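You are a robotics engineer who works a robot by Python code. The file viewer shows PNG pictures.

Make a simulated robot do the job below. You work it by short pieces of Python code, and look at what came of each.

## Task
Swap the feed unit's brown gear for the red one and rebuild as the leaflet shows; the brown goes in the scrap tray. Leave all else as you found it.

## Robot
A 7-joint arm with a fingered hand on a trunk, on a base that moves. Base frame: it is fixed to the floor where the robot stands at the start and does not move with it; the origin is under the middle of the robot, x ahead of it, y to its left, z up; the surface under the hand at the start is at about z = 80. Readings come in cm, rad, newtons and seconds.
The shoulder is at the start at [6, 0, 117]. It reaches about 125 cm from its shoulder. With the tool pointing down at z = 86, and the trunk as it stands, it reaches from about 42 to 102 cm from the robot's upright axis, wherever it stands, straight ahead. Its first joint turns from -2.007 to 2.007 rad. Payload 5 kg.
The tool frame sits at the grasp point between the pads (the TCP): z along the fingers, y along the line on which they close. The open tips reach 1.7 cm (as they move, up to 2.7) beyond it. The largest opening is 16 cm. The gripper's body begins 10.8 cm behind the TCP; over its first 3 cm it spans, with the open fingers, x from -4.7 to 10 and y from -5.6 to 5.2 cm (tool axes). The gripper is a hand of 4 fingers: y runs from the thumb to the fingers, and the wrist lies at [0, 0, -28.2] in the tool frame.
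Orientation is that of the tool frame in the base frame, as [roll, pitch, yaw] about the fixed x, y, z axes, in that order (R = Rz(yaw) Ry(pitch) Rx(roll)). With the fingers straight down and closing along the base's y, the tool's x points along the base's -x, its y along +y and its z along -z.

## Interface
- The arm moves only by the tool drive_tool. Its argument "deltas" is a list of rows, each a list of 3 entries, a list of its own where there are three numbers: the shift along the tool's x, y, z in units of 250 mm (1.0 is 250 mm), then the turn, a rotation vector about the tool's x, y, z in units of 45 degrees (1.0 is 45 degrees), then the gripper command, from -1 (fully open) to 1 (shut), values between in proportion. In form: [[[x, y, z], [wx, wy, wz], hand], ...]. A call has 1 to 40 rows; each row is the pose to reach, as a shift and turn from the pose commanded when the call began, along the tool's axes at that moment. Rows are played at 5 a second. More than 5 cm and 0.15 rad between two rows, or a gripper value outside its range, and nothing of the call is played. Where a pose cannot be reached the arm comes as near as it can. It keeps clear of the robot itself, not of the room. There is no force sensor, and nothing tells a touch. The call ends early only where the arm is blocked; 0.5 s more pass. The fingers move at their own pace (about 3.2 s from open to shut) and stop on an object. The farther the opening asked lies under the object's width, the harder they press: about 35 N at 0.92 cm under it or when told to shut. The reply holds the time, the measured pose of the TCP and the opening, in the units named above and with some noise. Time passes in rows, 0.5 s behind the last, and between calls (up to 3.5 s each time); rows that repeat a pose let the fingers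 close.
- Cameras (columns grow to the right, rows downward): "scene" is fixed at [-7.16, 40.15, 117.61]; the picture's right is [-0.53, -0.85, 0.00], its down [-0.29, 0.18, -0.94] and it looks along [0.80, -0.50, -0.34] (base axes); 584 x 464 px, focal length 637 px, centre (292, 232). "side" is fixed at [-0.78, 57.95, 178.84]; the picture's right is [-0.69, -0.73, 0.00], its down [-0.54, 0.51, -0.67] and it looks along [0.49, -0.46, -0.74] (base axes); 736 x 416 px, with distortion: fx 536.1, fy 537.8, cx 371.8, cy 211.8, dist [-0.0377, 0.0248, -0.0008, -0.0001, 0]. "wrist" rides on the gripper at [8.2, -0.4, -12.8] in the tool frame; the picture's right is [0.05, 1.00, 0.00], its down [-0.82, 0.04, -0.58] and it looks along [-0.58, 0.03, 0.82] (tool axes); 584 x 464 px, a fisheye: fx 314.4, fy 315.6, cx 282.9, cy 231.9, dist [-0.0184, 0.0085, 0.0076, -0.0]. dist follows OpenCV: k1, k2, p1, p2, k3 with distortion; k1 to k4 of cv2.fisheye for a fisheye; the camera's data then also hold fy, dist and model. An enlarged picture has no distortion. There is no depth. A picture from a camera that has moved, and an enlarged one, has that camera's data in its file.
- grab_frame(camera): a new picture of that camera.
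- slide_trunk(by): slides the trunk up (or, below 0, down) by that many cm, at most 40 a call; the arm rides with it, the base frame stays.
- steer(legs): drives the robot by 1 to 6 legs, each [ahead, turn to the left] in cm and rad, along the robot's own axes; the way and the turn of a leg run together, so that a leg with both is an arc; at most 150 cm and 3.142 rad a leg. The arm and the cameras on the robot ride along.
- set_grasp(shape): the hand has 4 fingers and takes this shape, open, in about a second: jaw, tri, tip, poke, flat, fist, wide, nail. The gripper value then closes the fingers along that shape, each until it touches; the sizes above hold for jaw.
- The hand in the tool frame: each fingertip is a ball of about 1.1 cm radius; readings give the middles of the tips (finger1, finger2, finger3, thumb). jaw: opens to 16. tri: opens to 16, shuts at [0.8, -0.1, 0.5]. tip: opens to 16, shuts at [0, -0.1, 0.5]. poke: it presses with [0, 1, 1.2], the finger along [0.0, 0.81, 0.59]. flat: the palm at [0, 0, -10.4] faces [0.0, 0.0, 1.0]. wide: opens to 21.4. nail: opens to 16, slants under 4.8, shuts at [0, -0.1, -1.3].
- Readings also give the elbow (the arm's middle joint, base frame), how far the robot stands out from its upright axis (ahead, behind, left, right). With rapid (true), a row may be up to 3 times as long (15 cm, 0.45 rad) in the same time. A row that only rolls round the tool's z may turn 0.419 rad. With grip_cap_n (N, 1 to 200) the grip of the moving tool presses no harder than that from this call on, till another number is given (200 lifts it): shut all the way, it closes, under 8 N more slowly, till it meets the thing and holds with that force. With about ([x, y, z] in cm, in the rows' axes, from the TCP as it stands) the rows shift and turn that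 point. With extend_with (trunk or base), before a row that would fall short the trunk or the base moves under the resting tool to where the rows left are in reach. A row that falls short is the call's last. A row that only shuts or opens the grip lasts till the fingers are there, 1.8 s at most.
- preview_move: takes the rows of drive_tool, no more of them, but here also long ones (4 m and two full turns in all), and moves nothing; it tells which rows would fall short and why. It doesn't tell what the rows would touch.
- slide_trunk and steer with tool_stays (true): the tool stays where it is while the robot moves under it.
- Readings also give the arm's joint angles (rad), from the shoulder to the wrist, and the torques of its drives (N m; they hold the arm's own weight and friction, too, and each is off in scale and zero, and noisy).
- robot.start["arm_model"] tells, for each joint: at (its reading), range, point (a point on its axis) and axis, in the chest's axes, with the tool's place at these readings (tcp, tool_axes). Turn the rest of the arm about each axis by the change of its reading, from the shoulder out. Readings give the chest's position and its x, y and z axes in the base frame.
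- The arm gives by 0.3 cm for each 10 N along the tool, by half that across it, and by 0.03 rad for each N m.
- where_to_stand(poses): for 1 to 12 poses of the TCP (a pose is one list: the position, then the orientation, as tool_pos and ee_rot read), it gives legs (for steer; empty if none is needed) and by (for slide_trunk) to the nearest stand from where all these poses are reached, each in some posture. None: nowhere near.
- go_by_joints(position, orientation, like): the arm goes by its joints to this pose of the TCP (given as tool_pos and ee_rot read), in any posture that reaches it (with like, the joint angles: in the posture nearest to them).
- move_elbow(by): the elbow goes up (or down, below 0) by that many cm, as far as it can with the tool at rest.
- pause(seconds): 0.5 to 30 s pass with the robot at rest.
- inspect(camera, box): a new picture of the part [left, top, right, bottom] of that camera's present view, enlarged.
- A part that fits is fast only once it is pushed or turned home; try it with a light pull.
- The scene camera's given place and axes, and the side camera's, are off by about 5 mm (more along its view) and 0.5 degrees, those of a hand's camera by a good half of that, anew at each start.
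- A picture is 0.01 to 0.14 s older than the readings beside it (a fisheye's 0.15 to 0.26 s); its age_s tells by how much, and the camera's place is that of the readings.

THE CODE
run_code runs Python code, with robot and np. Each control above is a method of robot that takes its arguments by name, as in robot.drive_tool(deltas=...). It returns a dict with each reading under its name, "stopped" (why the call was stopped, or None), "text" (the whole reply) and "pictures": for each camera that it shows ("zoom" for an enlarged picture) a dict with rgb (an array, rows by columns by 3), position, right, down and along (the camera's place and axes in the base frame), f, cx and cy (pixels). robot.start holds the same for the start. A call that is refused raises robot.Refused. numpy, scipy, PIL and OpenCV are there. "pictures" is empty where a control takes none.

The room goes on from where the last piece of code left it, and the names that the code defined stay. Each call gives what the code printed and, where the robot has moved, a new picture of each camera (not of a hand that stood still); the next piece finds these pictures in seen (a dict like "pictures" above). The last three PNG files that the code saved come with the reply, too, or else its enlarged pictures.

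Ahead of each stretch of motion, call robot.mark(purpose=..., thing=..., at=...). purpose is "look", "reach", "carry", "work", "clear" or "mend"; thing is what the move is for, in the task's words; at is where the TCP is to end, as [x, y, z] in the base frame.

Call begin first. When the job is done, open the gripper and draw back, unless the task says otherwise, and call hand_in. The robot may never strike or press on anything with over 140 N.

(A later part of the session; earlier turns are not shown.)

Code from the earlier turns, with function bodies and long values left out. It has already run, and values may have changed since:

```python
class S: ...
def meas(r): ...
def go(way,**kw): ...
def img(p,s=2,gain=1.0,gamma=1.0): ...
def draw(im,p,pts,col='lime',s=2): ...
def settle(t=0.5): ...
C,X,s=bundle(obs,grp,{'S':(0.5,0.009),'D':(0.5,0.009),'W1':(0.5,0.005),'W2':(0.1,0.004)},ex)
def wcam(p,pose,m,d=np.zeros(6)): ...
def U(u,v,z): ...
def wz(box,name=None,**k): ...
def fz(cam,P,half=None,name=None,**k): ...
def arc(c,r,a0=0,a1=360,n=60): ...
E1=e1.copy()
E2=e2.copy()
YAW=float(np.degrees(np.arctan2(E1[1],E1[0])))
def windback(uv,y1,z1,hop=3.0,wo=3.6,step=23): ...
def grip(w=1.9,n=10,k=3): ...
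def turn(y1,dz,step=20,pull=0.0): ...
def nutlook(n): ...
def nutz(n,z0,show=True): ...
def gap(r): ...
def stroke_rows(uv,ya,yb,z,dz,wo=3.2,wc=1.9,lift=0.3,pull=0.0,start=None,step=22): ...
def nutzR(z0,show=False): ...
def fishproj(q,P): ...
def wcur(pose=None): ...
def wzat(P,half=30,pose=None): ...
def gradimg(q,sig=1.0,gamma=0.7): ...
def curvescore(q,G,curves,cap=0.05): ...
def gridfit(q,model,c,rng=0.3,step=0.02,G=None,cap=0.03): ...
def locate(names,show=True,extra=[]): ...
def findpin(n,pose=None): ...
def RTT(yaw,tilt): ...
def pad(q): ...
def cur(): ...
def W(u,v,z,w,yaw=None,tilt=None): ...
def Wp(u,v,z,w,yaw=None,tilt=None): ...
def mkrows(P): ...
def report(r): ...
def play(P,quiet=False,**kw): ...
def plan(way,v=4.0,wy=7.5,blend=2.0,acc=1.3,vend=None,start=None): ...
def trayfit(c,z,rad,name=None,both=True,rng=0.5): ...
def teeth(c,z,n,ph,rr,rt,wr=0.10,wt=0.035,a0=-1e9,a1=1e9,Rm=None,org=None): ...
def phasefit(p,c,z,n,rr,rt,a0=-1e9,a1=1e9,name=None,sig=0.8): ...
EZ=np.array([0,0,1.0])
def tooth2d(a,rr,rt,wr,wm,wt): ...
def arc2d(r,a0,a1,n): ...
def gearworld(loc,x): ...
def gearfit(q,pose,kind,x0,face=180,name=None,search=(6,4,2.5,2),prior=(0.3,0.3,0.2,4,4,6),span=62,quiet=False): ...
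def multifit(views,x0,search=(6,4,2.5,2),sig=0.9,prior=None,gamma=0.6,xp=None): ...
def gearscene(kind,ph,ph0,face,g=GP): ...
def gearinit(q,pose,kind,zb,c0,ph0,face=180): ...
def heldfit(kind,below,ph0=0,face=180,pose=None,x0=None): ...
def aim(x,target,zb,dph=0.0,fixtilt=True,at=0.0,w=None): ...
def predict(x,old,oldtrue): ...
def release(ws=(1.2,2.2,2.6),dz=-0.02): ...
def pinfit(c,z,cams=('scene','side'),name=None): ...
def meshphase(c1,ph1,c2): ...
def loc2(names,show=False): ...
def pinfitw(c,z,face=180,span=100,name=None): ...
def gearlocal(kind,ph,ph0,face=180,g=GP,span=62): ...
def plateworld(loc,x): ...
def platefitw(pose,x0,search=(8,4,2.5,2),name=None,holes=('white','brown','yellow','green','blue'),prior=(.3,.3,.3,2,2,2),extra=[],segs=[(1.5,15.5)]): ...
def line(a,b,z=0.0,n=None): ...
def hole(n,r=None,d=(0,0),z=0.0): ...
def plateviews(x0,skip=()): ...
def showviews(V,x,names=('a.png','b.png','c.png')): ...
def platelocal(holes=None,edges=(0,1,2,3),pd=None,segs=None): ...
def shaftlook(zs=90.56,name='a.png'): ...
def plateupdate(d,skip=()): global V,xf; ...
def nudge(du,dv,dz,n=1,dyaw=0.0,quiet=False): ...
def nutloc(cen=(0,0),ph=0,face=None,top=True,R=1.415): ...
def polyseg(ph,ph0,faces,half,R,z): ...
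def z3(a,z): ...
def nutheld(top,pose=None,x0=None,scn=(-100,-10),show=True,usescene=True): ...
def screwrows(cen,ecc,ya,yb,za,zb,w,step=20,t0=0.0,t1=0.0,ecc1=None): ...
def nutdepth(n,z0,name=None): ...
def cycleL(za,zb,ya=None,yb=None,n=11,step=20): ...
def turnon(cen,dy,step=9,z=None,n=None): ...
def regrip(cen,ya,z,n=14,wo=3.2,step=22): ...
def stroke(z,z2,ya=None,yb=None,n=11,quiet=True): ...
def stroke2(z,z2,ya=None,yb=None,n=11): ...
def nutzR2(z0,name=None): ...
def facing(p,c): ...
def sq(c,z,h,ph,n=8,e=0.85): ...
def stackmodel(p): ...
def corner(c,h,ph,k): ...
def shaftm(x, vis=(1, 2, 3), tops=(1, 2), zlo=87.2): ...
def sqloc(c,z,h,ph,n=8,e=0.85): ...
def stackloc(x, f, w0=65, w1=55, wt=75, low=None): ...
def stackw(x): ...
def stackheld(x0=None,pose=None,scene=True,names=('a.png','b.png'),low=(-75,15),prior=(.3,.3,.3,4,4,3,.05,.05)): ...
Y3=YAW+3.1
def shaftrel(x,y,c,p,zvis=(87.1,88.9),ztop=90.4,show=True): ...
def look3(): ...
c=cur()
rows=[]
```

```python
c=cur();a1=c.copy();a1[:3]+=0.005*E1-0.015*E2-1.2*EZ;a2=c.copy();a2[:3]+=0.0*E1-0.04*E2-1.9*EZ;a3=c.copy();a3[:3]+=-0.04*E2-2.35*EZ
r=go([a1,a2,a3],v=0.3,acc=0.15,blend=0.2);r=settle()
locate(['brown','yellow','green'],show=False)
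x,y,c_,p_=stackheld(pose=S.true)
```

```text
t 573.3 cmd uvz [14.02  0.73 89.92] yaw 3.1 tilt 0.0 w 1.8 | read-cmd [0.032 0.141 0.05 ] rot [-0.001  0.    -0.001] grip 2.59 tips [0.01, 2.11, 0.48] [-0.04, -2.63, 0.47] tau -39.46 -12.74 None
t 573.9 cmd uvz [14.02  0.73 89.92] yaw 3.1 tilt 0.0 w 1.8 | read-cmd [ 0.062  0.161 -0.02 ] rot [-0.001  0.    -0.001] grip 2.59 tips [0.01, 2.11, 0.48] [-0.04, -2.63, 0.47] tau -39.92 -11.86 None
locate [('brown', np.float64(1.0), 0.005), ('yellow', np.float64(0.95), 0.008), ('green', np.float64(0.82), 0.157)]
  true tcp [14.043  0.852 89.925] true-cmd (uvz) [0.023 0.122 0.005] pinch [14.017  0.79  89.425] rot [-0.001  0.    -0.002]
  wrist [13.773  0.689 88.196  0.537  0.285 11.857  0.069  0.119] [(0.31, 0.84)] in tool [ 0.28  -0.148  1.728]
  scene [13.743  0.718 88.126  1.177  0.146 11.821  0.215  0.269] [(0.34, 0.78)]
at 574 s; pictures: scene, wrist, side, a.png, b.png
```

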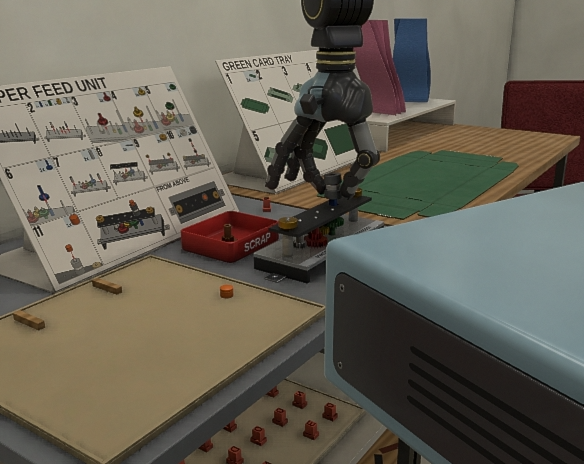

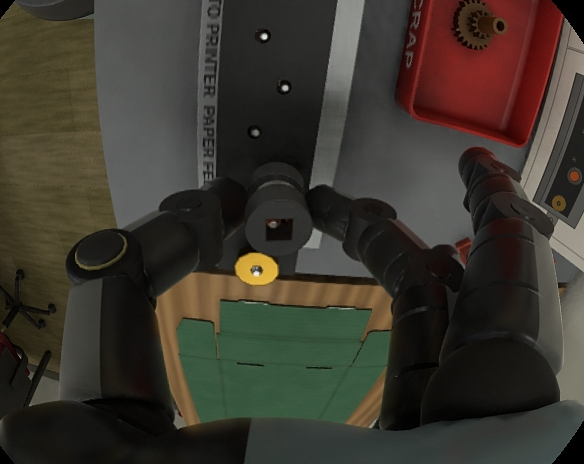

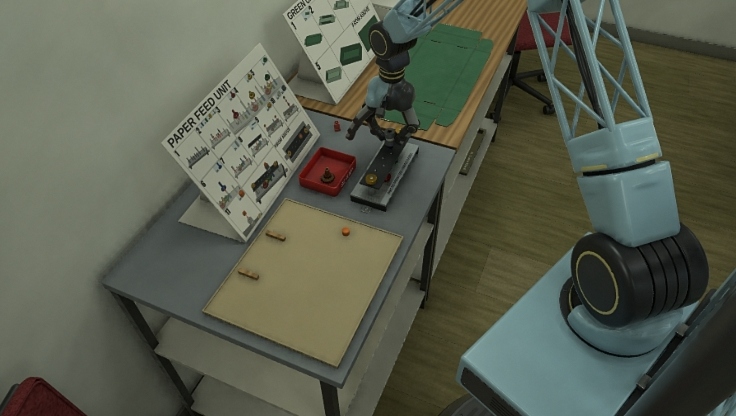

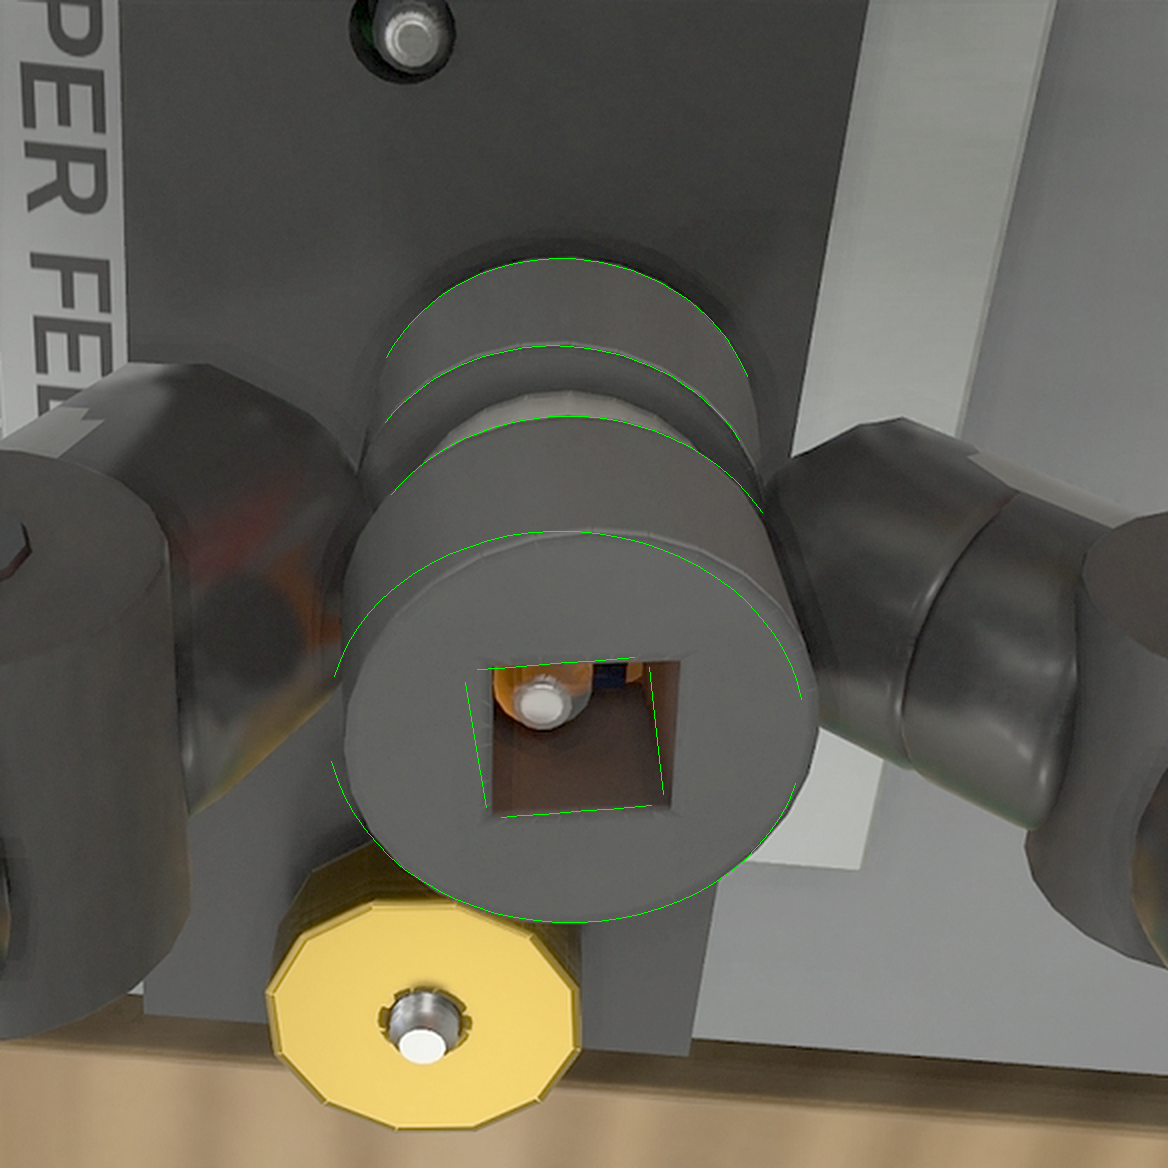

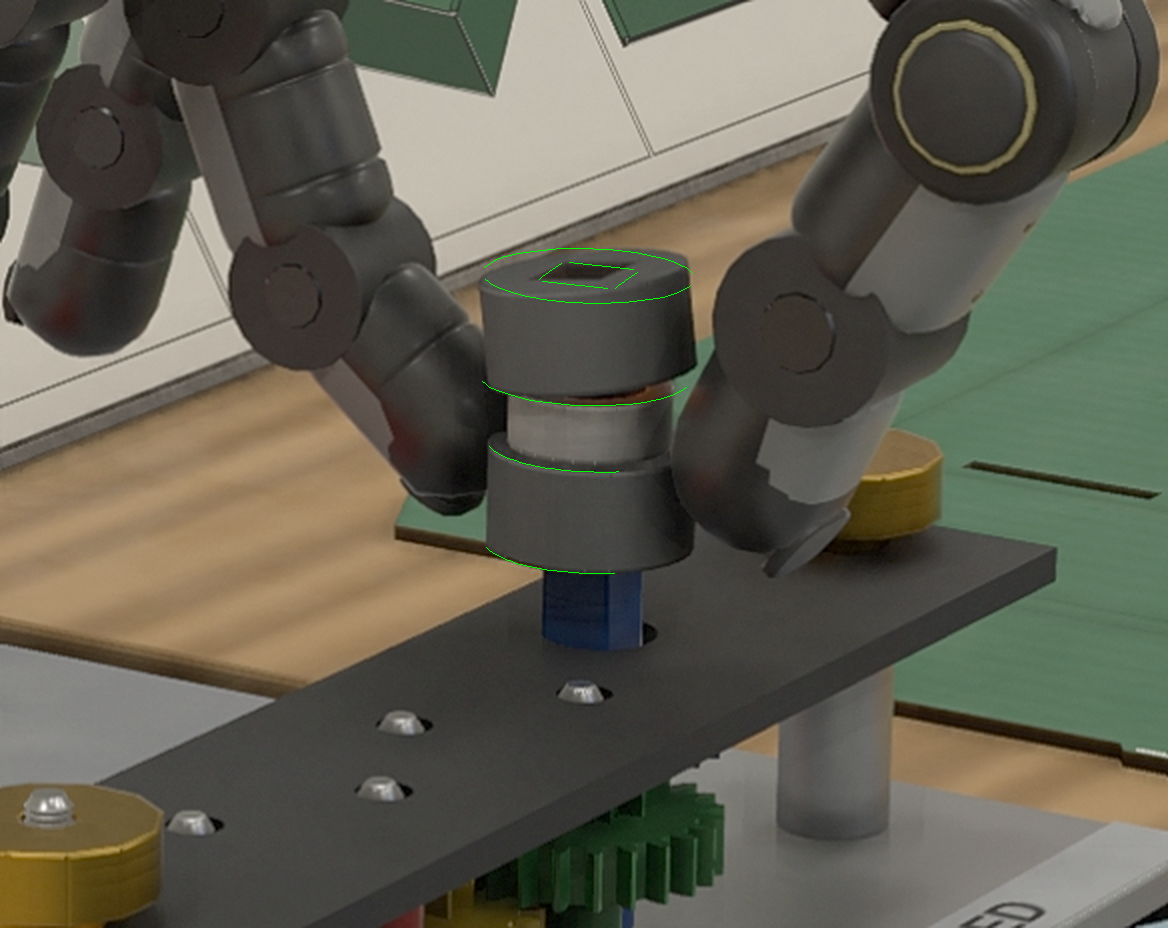

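```python
robot.mark(purpose='mend',thing='roller',at=list(map(float,S.p+0.35*EZ)))
c=cur();rows=[]
for du,dv,dz in((0,0,0.18),(0,0,0.36),(0.02,-0.07,0.38),(0.03,-0.13,0.38)):
    q_=c.copy();q_[:3]+=du*E1+dv*E2+dz*EZ;rows.append(q_)
r=play(rows);r=settle()
locate(['brown','yellow','green'],show=False)
x,y,c_,p_=stackheld(pose=S.true,prior=(.3,.3,.3,4,4,6,.15,.15))
```

```text
t 574.9 cmd uvz [14.05  0.6  90.3 ] yaw 3.1 tilt 0.0 w 1.8 | read-cmd [-0.031  0.068  0.02 ] rot [-0.001  0.    -0.001] grip 2.59 tips [0.01, 2.11, 0.48] [-0.04, -2.63, 0.47] tau -41.24 -12.33 None
t 575.4 cmd uvz [14.05  0.6  90.3 ] yaw 3.1 tilt 0.0 w 1.8 | read-cmd [-0.027  0.077  0.01 ] rot [-0.001  0.    -0.001] grip 2.59 tips [0.01, 2.11, 0.48] [-0.04, -2.63, 0.47] tau -40.85 -12.57 None
locate [('brown', np.float64(1.0), 0.006), ('yellow', np.float64(0.98), 0.011), ('green', np.float64(0.82), 0.15)]
  true tcp [14.07   0.709 90.31 ] true-cmd (uvz) [0.02  0.109 0.01 ] pinch [14.044  0.647 89.81 ] rot [-0.001  0.    -0.002]
  wrist [13.84   0.549 88.462  0.549  0.479  3.474  0.001  0.038] [(0.25, 0.91)] in tool [ 0.24  -0.147  1.848]
  scene [13.839  0.575 88.467  0.808  0.145  3.041 -0.068  0.004] [(0.21, 0.88)]
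at 575 s; pictures: scene, wrist, side, a.png, b.png
```

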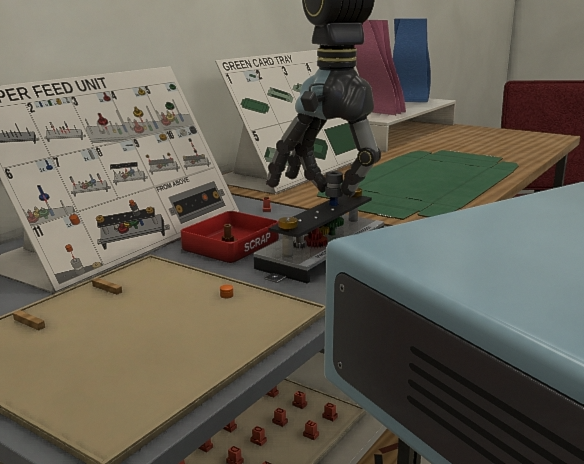

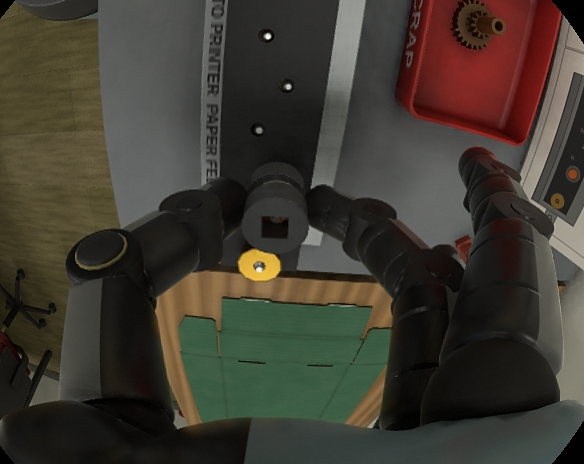

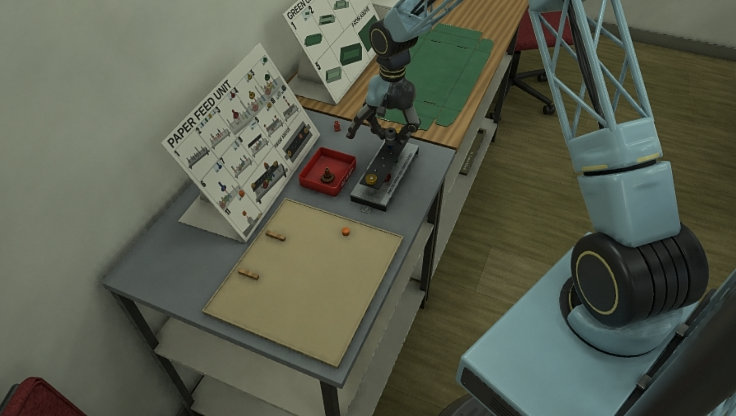

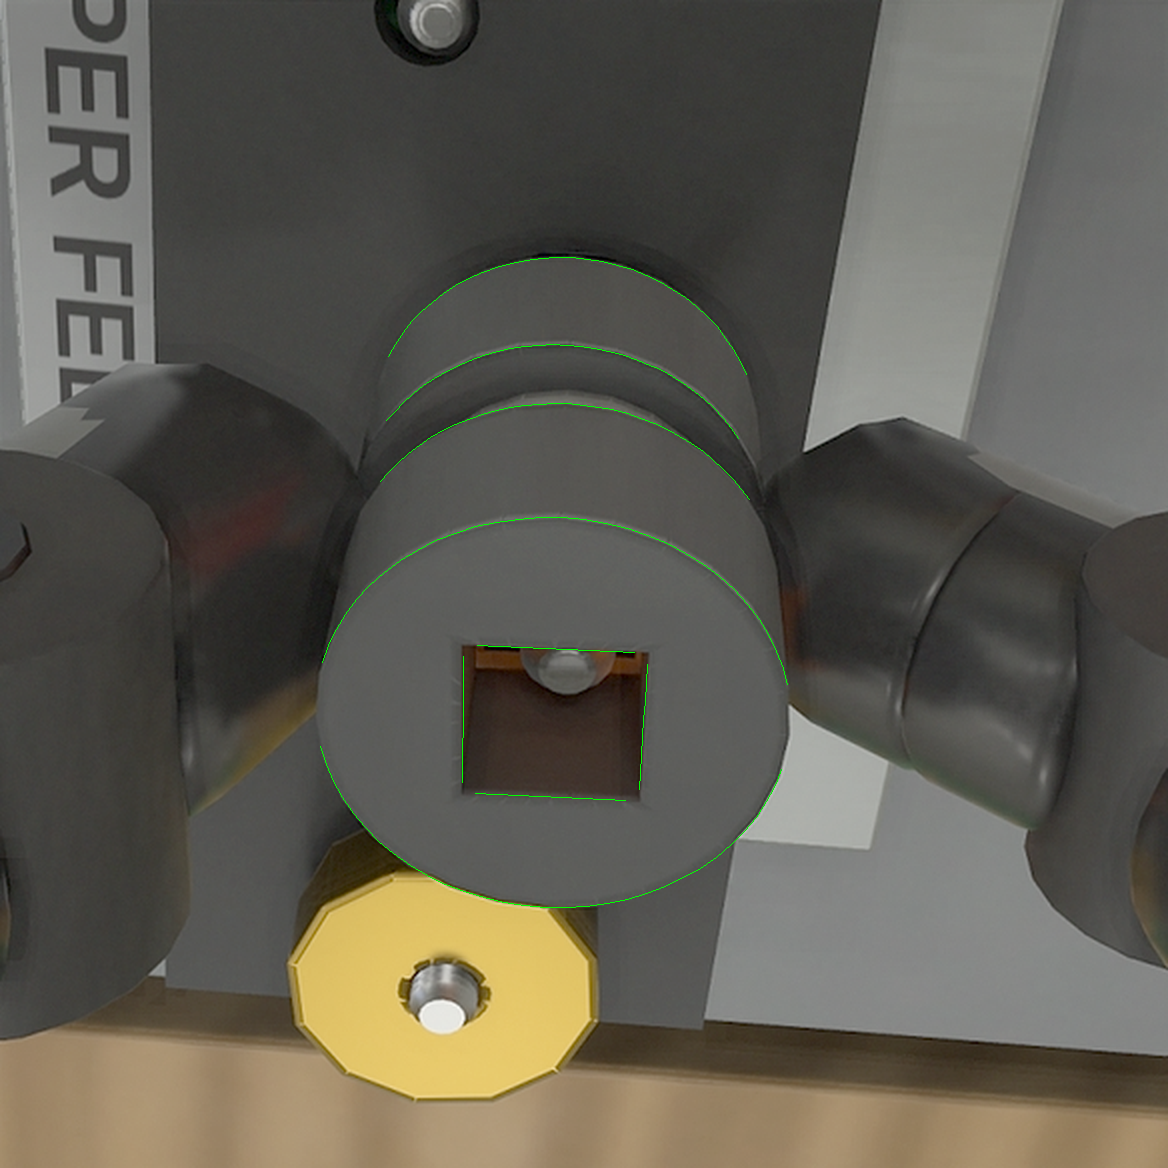

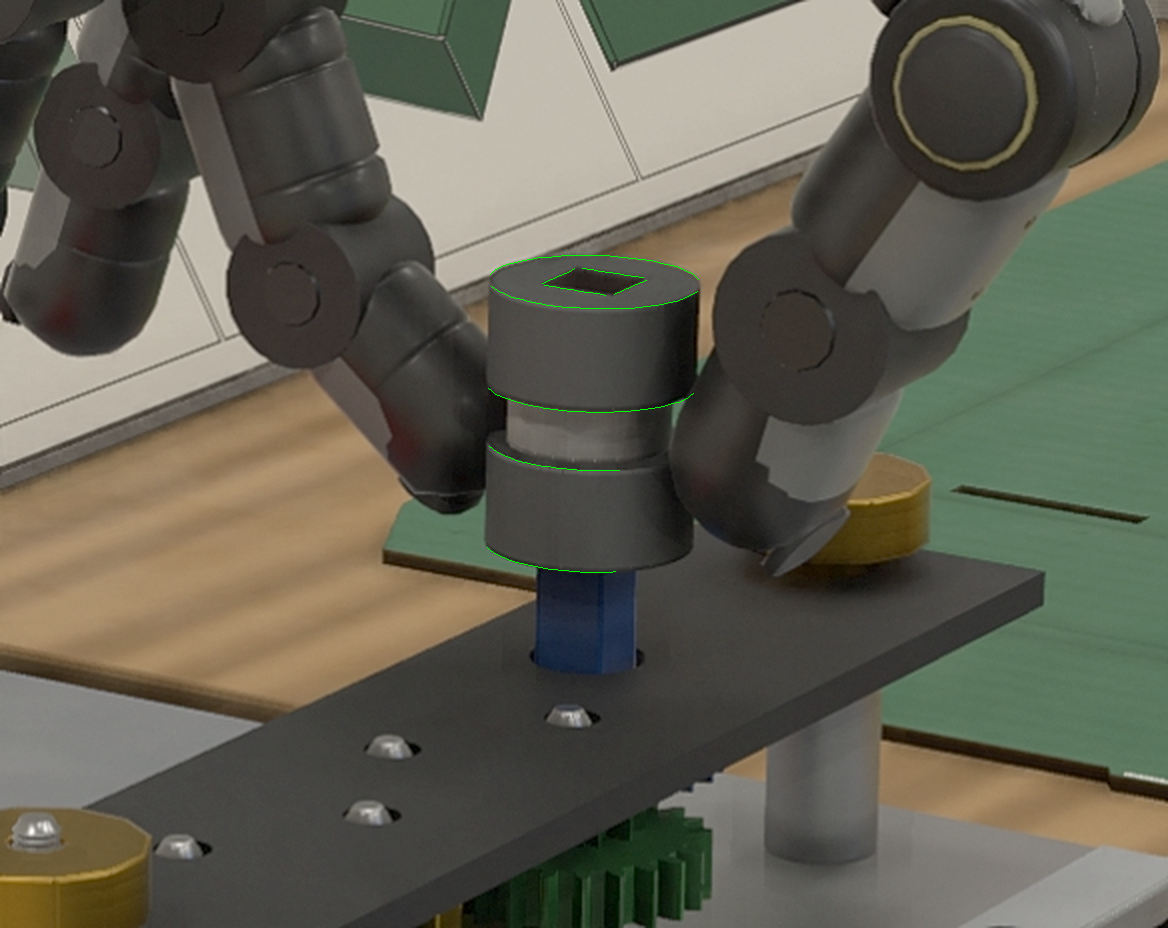

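```python
robot.mark(purpose='carry',thing='roller, spacer and roller',at=list(map(float,U(14.05,0.62,88.75))))
c=cur();rows=[]
for du,dv,dz in((0.01,0,-0.1),(0.01,0,-0.22),(0.01,0,-0.38),(0.01,0.0,-0.55)):
    q_=c.copy();q_[:3]+=du*E1+dv*E2+dz*EZ;rows.append(q_)
r=play(rows);r=settle()
locate(['brown','yellow'],show=False)
x,y,c_,p_=stackheld(pose=S.true,prior=(.3,.3,.3,4,4,6,.15,.15))
```

```text
t 576.7 cmd uvz [14.06  0.6  89.75] yaw 3.1 tilt 0.0 w 1.8 | read-cmd [ 0.121  0.041 -0.06 ] rot [-0.001  0.    -0.001] grip 2.43 tips [0.02, 2.13, 0.59] [-0.01, -2.46, 0.43] tau -38.76 -12.39 None
t 577.2 cmd uvz [14.06  0.6  89.75] yaw 3.1 tilt 0.0 w 1.8 | read-cmd [ 0.137  0.078 -0.07 ] rot [-0.001  0.    -0.001] grip 2.43 tips [-0.01, 2.1, 0.53] [-0.02, -2.48, 0.41] tau -38.62 -11.13 None
locate [('brown', np.float64(1.0), 0.001), ('yellow', np.float64(1.0), 0.001)]
  true tcp [14.152  0.653 89.664] true-cmd (uvz) [ 0.092  0.053 -0.086] pinch [14.125  0.591 89.164] rot [-0.001  0.    -0.001]
  wrist [13.861  0.555 87.869  0.251  0.856  2.58  -0.062  0.045] [(0.27, 0.92)] in tool [ 0.297 -0.081  1.795]
  scene [13.875  0.551 87.922  0.354  0.611  2.449 -0.126  0.02 ] [(0.2, 0.91)]
at 577 s; pictures: scene, wrist, side, a.png, b.png
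```

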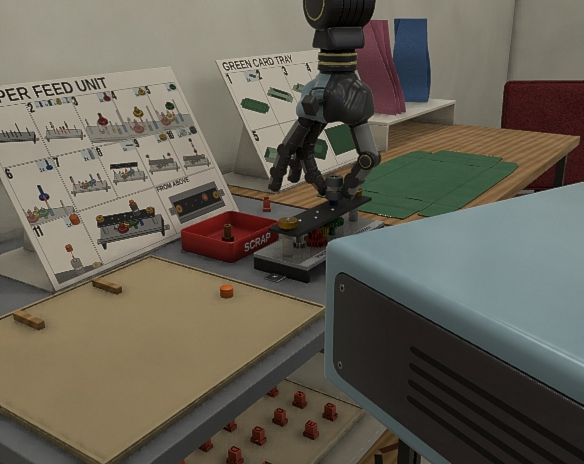

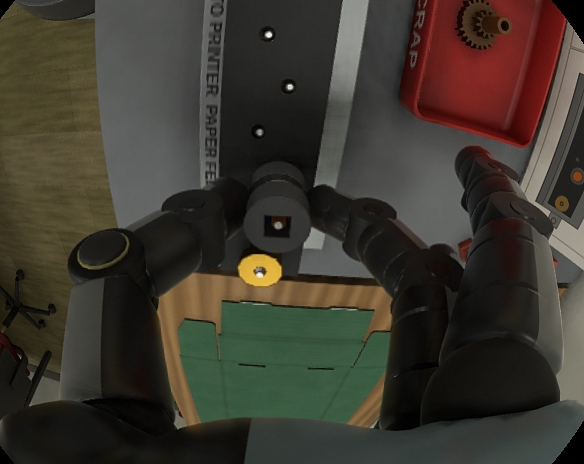

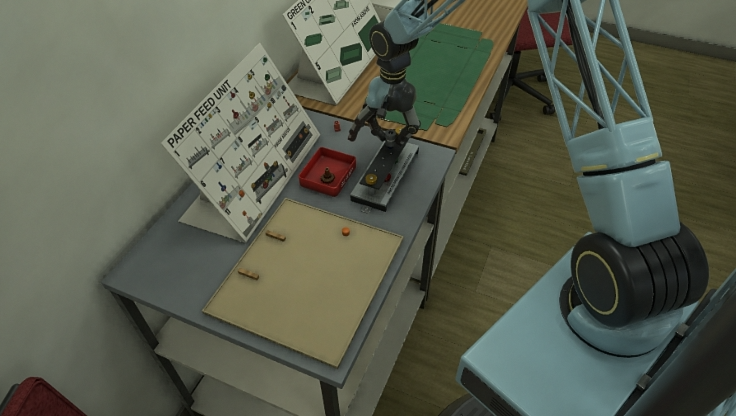

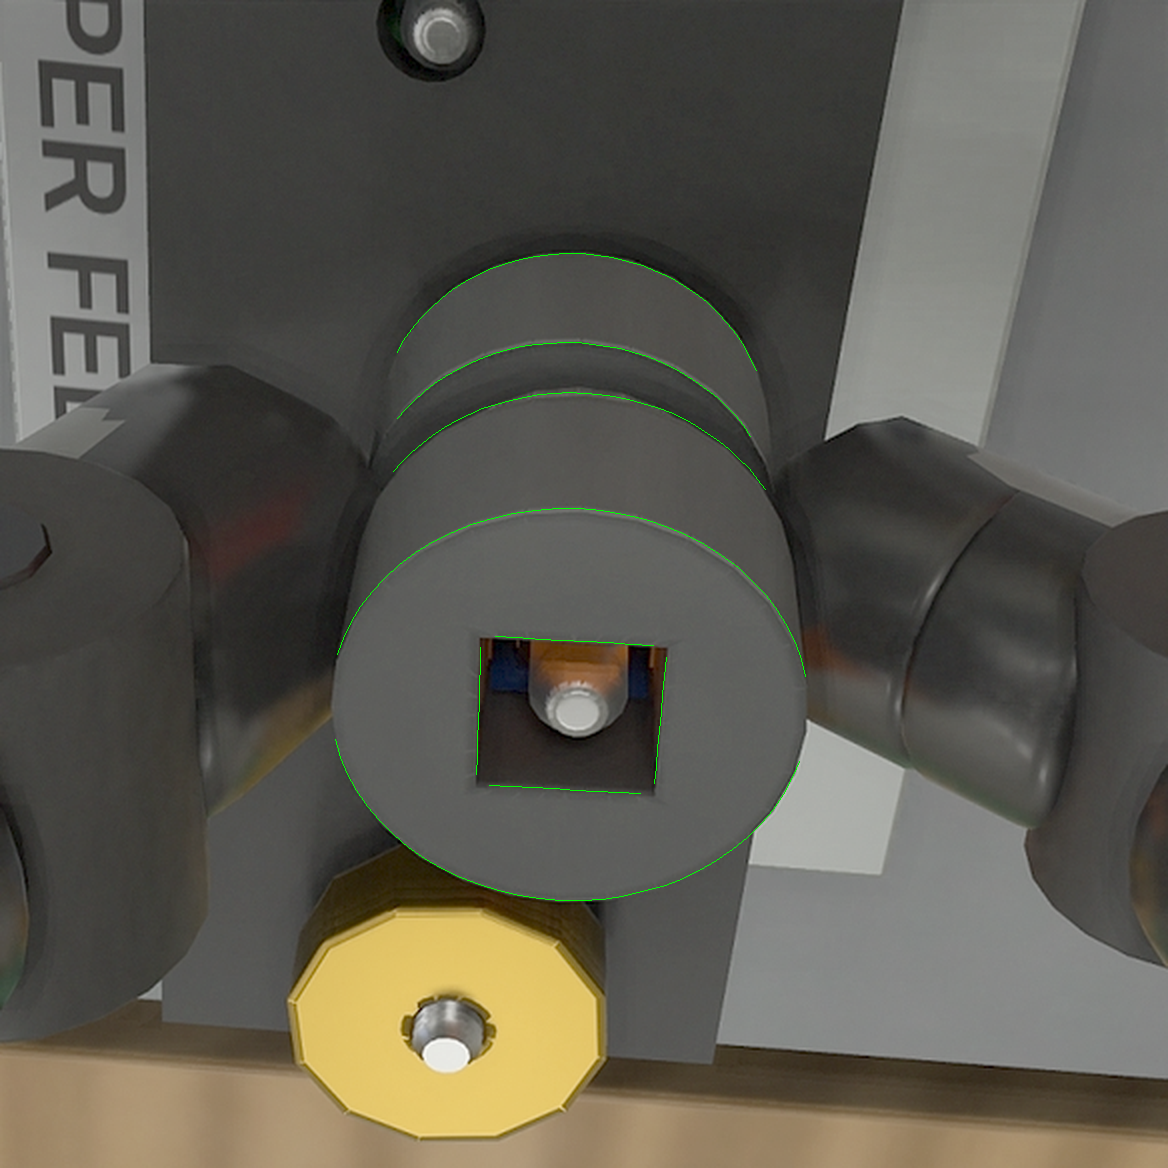

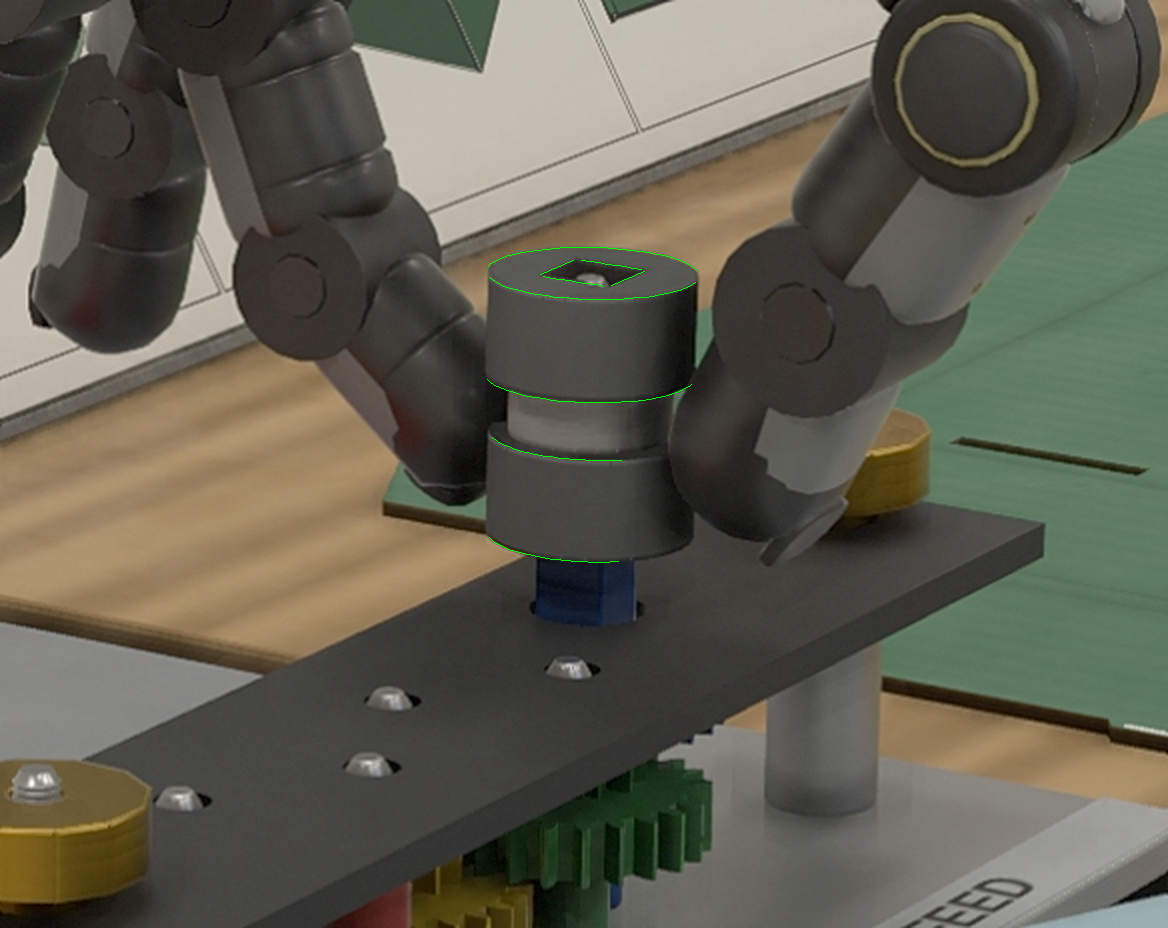

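```python
c=cur();a1=c.copy();a1[:3]+=-0.02*E1+0.04*E2-0.98*EZ
r=go([a1],v=0.35,acc=0.2);r=settle()
locate(['brown','yellow'],show=False)
INH=np.r_[0.29,-0.09,1.8,0.3,0.6,-0.5,-0.04,0.03]
x,y,c_,p_=stackheld(pose=S.true,prior=(.3,.3,.3,4,4,6,.15,.15))
```

```text
t 578.3 cmd uvz [14.04  0.64 88.77] yaw 3.1 tilt 0.0 w 1.8 | read-cmd [0.144 0.109 0.   ] rot [-0.001  0.    -0.001] grip 2.44 tips [-0.01, 2.06, 0.63] [-0.02, -2.48, 0.41] tau -41.48 -11.33 None
t 578.8 cmd uvz [14.04  0.64 88.77] yaw 3.1 tilt 0.0 w 1.8 | read-cmd [0.139 0.122 0.01 ] rot [-0.001  0.    -0.001] grip 2.44 tips [-0.01, 2.06, 0.63] [-0.02, -2.48, 0.41] tau -42.36 -12.65 None
locate [('brown', np.float64(1.0), 0.003), ('yellow', np.float64(0.91), 0.003)]
  true tcp [14.045  0.728 88.742] true-cmd (uvz) [ 0.005  0.088 -0.028] pinch [14.019  0.666 88.242] rot [-0.001  0.    -0.001]
  wrist [13.8    0.593 86.88   0.159  0.028  1.93   0.001  0.051] [(0.23, 0.95)] in tool [ 0.254 -0.121  1.862]
  scene [15.239  1.48  86.474  0.673 -1.17  -7.319 -0.018  0.023] [(0.19, 0.96)]
at 579 s; pictures: scene, wrist, side, a.png, b.png
```

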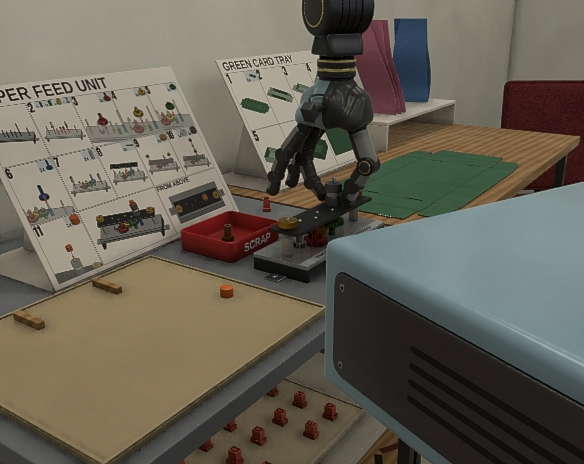

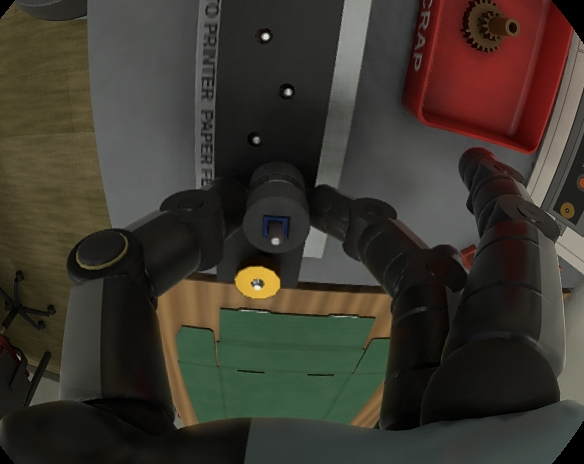

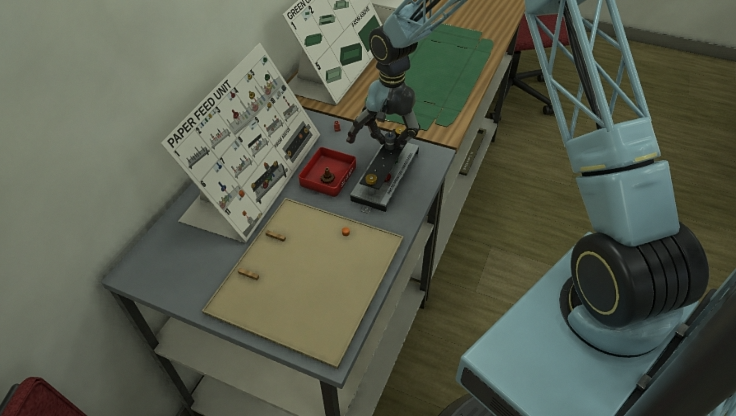

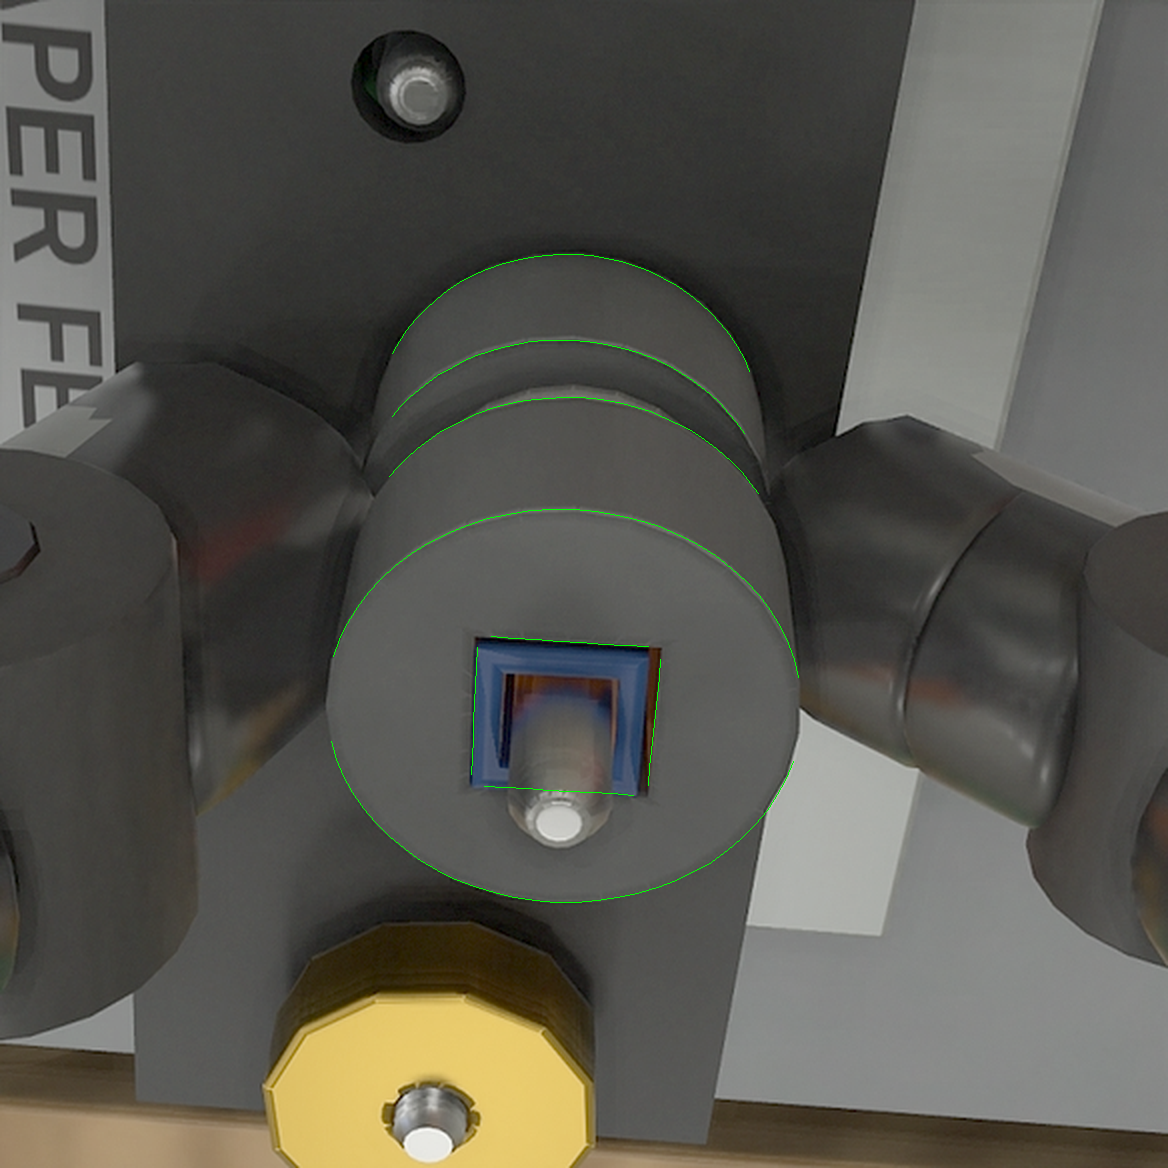

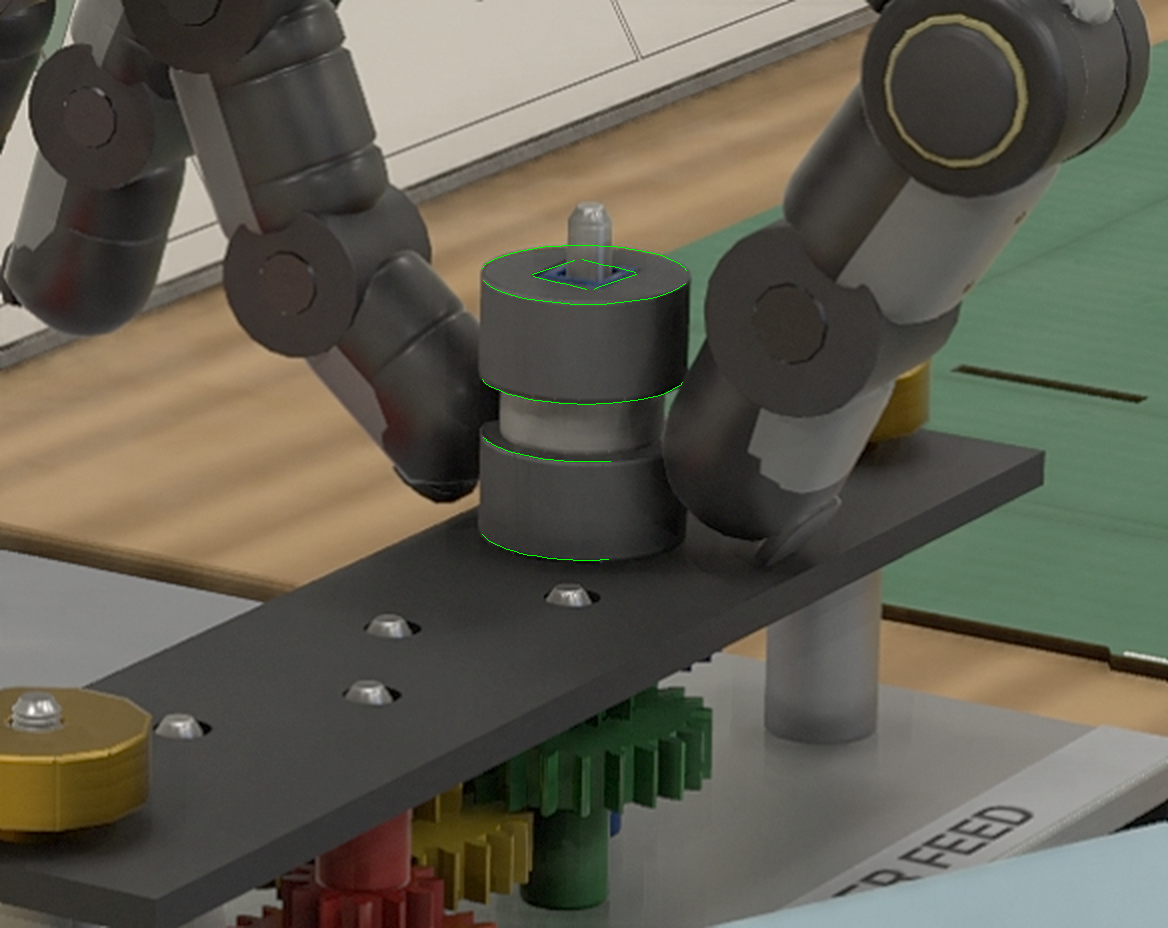

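```python
ps=fz('scene',U(-12.8,1.2,81.6));pd=fz('side',U(-12.8,1.2,81.6))
def capm(p):
    f=facing(p,(-12.8,1.2))
    return lambda x:[arc(U(x[0],x[1],x[2]),x[3],f-75,f+75,31),arc(U(x[0],x[1],x[2]+x[4]),x[3],f-75,f+75,31),arc(U(x[0],x[1],x[2]+x[5]),x[3],f-60,f+60,25)]
s,t=gridfit(ps,lambda y:capm(ps)([y[0],y[1],80.86,0.9,1.14,0.85]),(-12.7,1.2),0.4,0.02,G=gradimg(ps,1.0))
xc,st=multifit([(ps,capm(ps),1),(pd,capm(pd),1)],[*t,80.86,0.9,1.14,0.85],search=(6,4,3,2),prior=(1,1,.1,.1,.1,.1));print(np.round(xc,3),st)
for p,n in((ps,'a.png'),(pd,'b.png')):
    im=img(p,gamma=0.7)
    for a in capm(p)(xc):draw(im,p,a)
    im.save(n)
for i in(1,2,3,4,5): print(i,S.log[i][3]['fingertips'],S.log[i][3]['tool_pos'],S.log[i][3]['joint torques'])
```

```text
[-12.869   1.091  80.884   0.883   1.206   0.903] [(0.03, 0.97), (0.25, 0.86)]
1 [[3.01, 12.38, -1.41], [-0.02, 2.62, 0.63], [-2.99, 12.48, -1.36], [-0.05, -2.88, 0.4]] [73.47, -18.31, 91.94] [-0.69, -41.14, 1.54, -13.95, 0.2, -0.15, 0.18]
2 [[2.97, 10.57, -0.03], [-0.04, 1.64, 0.51], [-3.0, 10.48, -0.05], [-0.08, -1.85, 0.29]] [73.46, -18.38, 91.96] [-2.64, -39.93, 2.45, -12.56, 0.34, 0.33, 0.03]
3 [[3.01, 9.51, 0.36], [-0.04, 1.64, 0.51], [-2.96, 9.47, 0.4], [-0.08, -1.85, 0.29]] [73.49, -18.4, 94.44] [-1.6, -40.13, 1.14, -14.19, 0.27, 0.25, -0.02]
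4 [[3.01, 9.51, 0.36], [-0.04, 1.64, 0.51], [-2.96, 9.47, 0.4], [-0.08, -1.85, 0.29]] [63.3, 6.23, 82.6] [-0.87, -34.49, 0.81, -7.96, 0.14, -0.17, -0.04]
5 [[2.99, 12.16, -1.16], [0.06, 2.57, 0.51], [-2.99, 12.2, -1.23], [-0.01, -2.9, 0.33]] [63.39, 6.33, 82.55] [-1.47, -35.29, 1.09, -8.1, 0.24, 0.28, -0.12]
at 579 s; pictures: a.png, b.png
```

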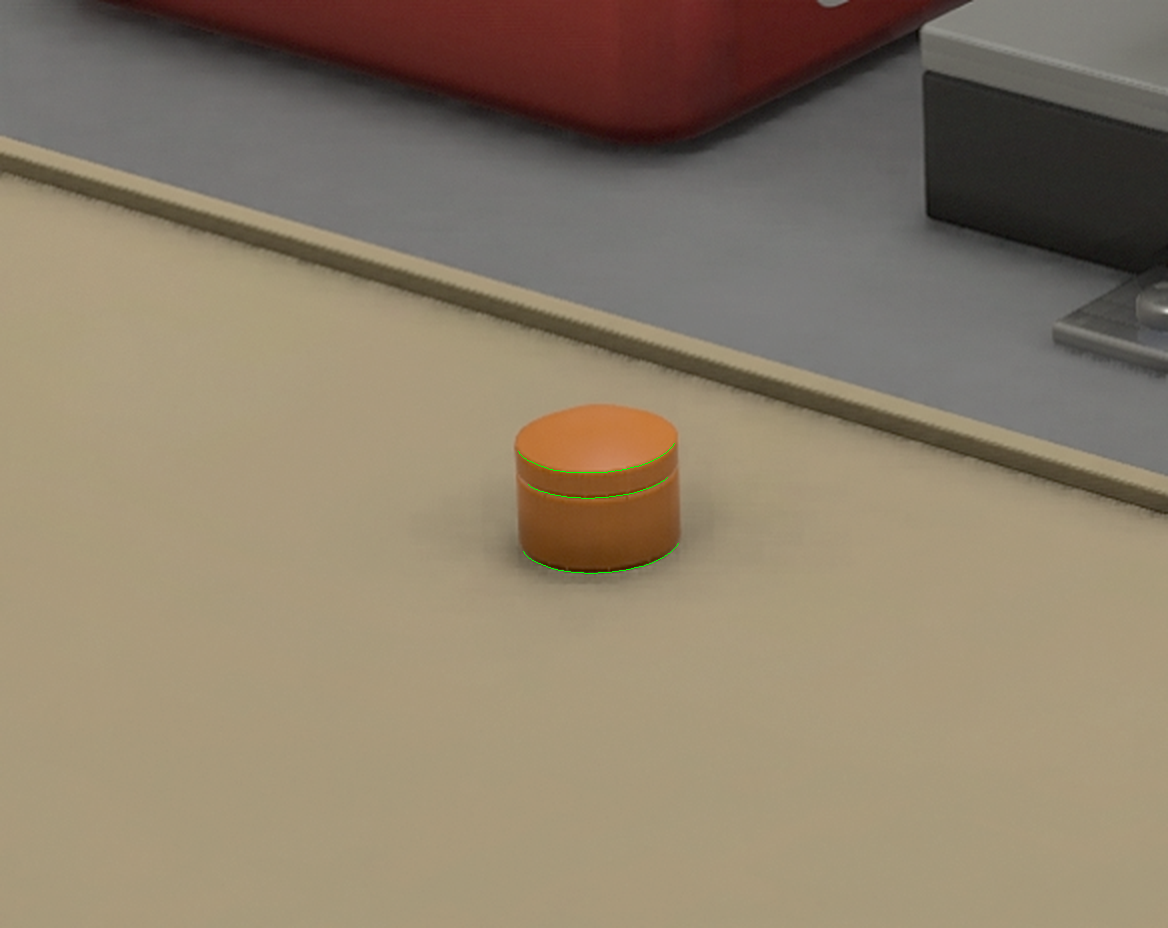

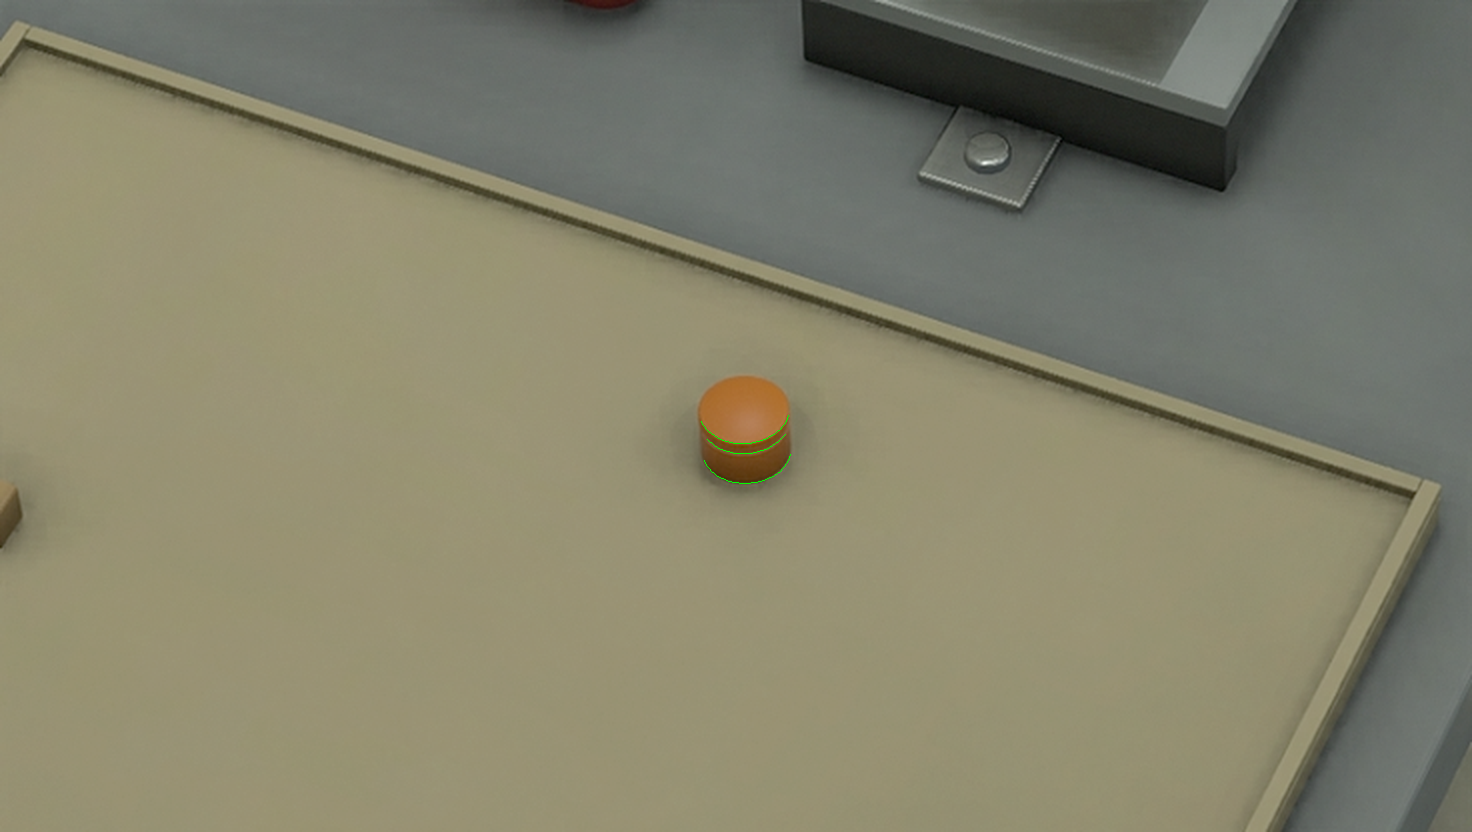

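```python
robot.mark(purpose='clear',thing='roller, spacer and roller',at=list(map(float,U(13.9,0.65,94))))
c=cur();rows=[]
for w,du in((2.8,0),(3.6,0),(4.2,-0.08)):
    q_=c.copy();q_[4]=w;q_[:3]+=du*E1;rows.append(q_)
r=play(rows,quiet=True)
robot.mark(purpose='reach',thing='cap',at=list(map(float,U(-12.77,1.13,82.56))))
r=go([W(13.9,0.64,94.6,4.2,yaw=Y3),W(2,0.8,94.0,3.6,yaw=YAW+1.5),W(-12.77,1.13,88,3.2),W(-12.77,1.13,82.56,3.2)],v=4.0,blend=2.0,vend=0.4)
r=settle()
RC=0.89;HC=1.206;HG=0.903
def caploc(f,w=70,far=True): 
    L=[z3(arc2d(RC,f-w,f+w,25),0),z3(arc2d(RC,f-w,f+w,25),HC),z3(arc2d(RC,f-55,f+55,21),HG)]
    return L+([z3(arc2d(RC,f+110,f+250,25),HC)] if far else [])
def capw(x): return gearworld(caploc(180+S.yaw-YAW,60),x)
def capwrist(x0,pose=None,prior=(.4,.4,.05,1,1),name='a.png'):
    pose=meas(S.last) if pose is None else pose
    q=wz([230,140,330,240]);c=wcam(q,pose,C['M']);x0=np.array(x0,float)
    s,t=gridfit(c,lambda y:capw(np.r_[y[:2],x0[2:]]),x0[:2],0.35,0.015,G=gradimg(c,1.2))
    x,st=multifit([(c,capw,1)],np.r_[t,x0[2:]],search=(8,5,3,2),prior=prior)
    print('  cap wrist',np.round(x,3),st,'in tool',np.round(pose[1].T@(U(*x[:3])-pose[0]),3))
    im=img(c,gamma=0.6)
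    for a in capw(x):draw(im,c,a)
    im.save(name);return x,c
x,c_=capwrist([-12.87,1.09,80.82,0,0]);ps=fz('scene',U(-12.8,1.2,82),name='b.png',gamma=0.7)
```

```text
t 584.5 cmd uvz [-12.77   1.13  82.56] yaw 0.0 tilt 0.0 w 3.2 | read-cmd [-0.022  0.047  0.15 ] rot [ 0.004 -0.001  0.002] grip 3.13 tips [0.06, 2.7, 0.68] [-0.05, -2.89, 0.34] tau -34.38 -8.57 None
t 585.0 cmd uvz [-12.77   1.13  82.56] yaw 0.0 tilt 0.0 w 3.2 | read-cmd [-0.032 -0.003  0.12 ] rot [0.001 0.001 0.   ] grip 3.34 tips [0.0, 2.71, 0.63] [-0.05, -2.89, 0.34] tau -33.58 -7.71 None
  cap wrist [-12.816   1.113  80.715   0.097   1.   ] [(0.29, 0.93)] in tool [ 0.011 -0.013  1.965]
at 585 s; pictures: scene, wrist, side, a.png, b.png
```

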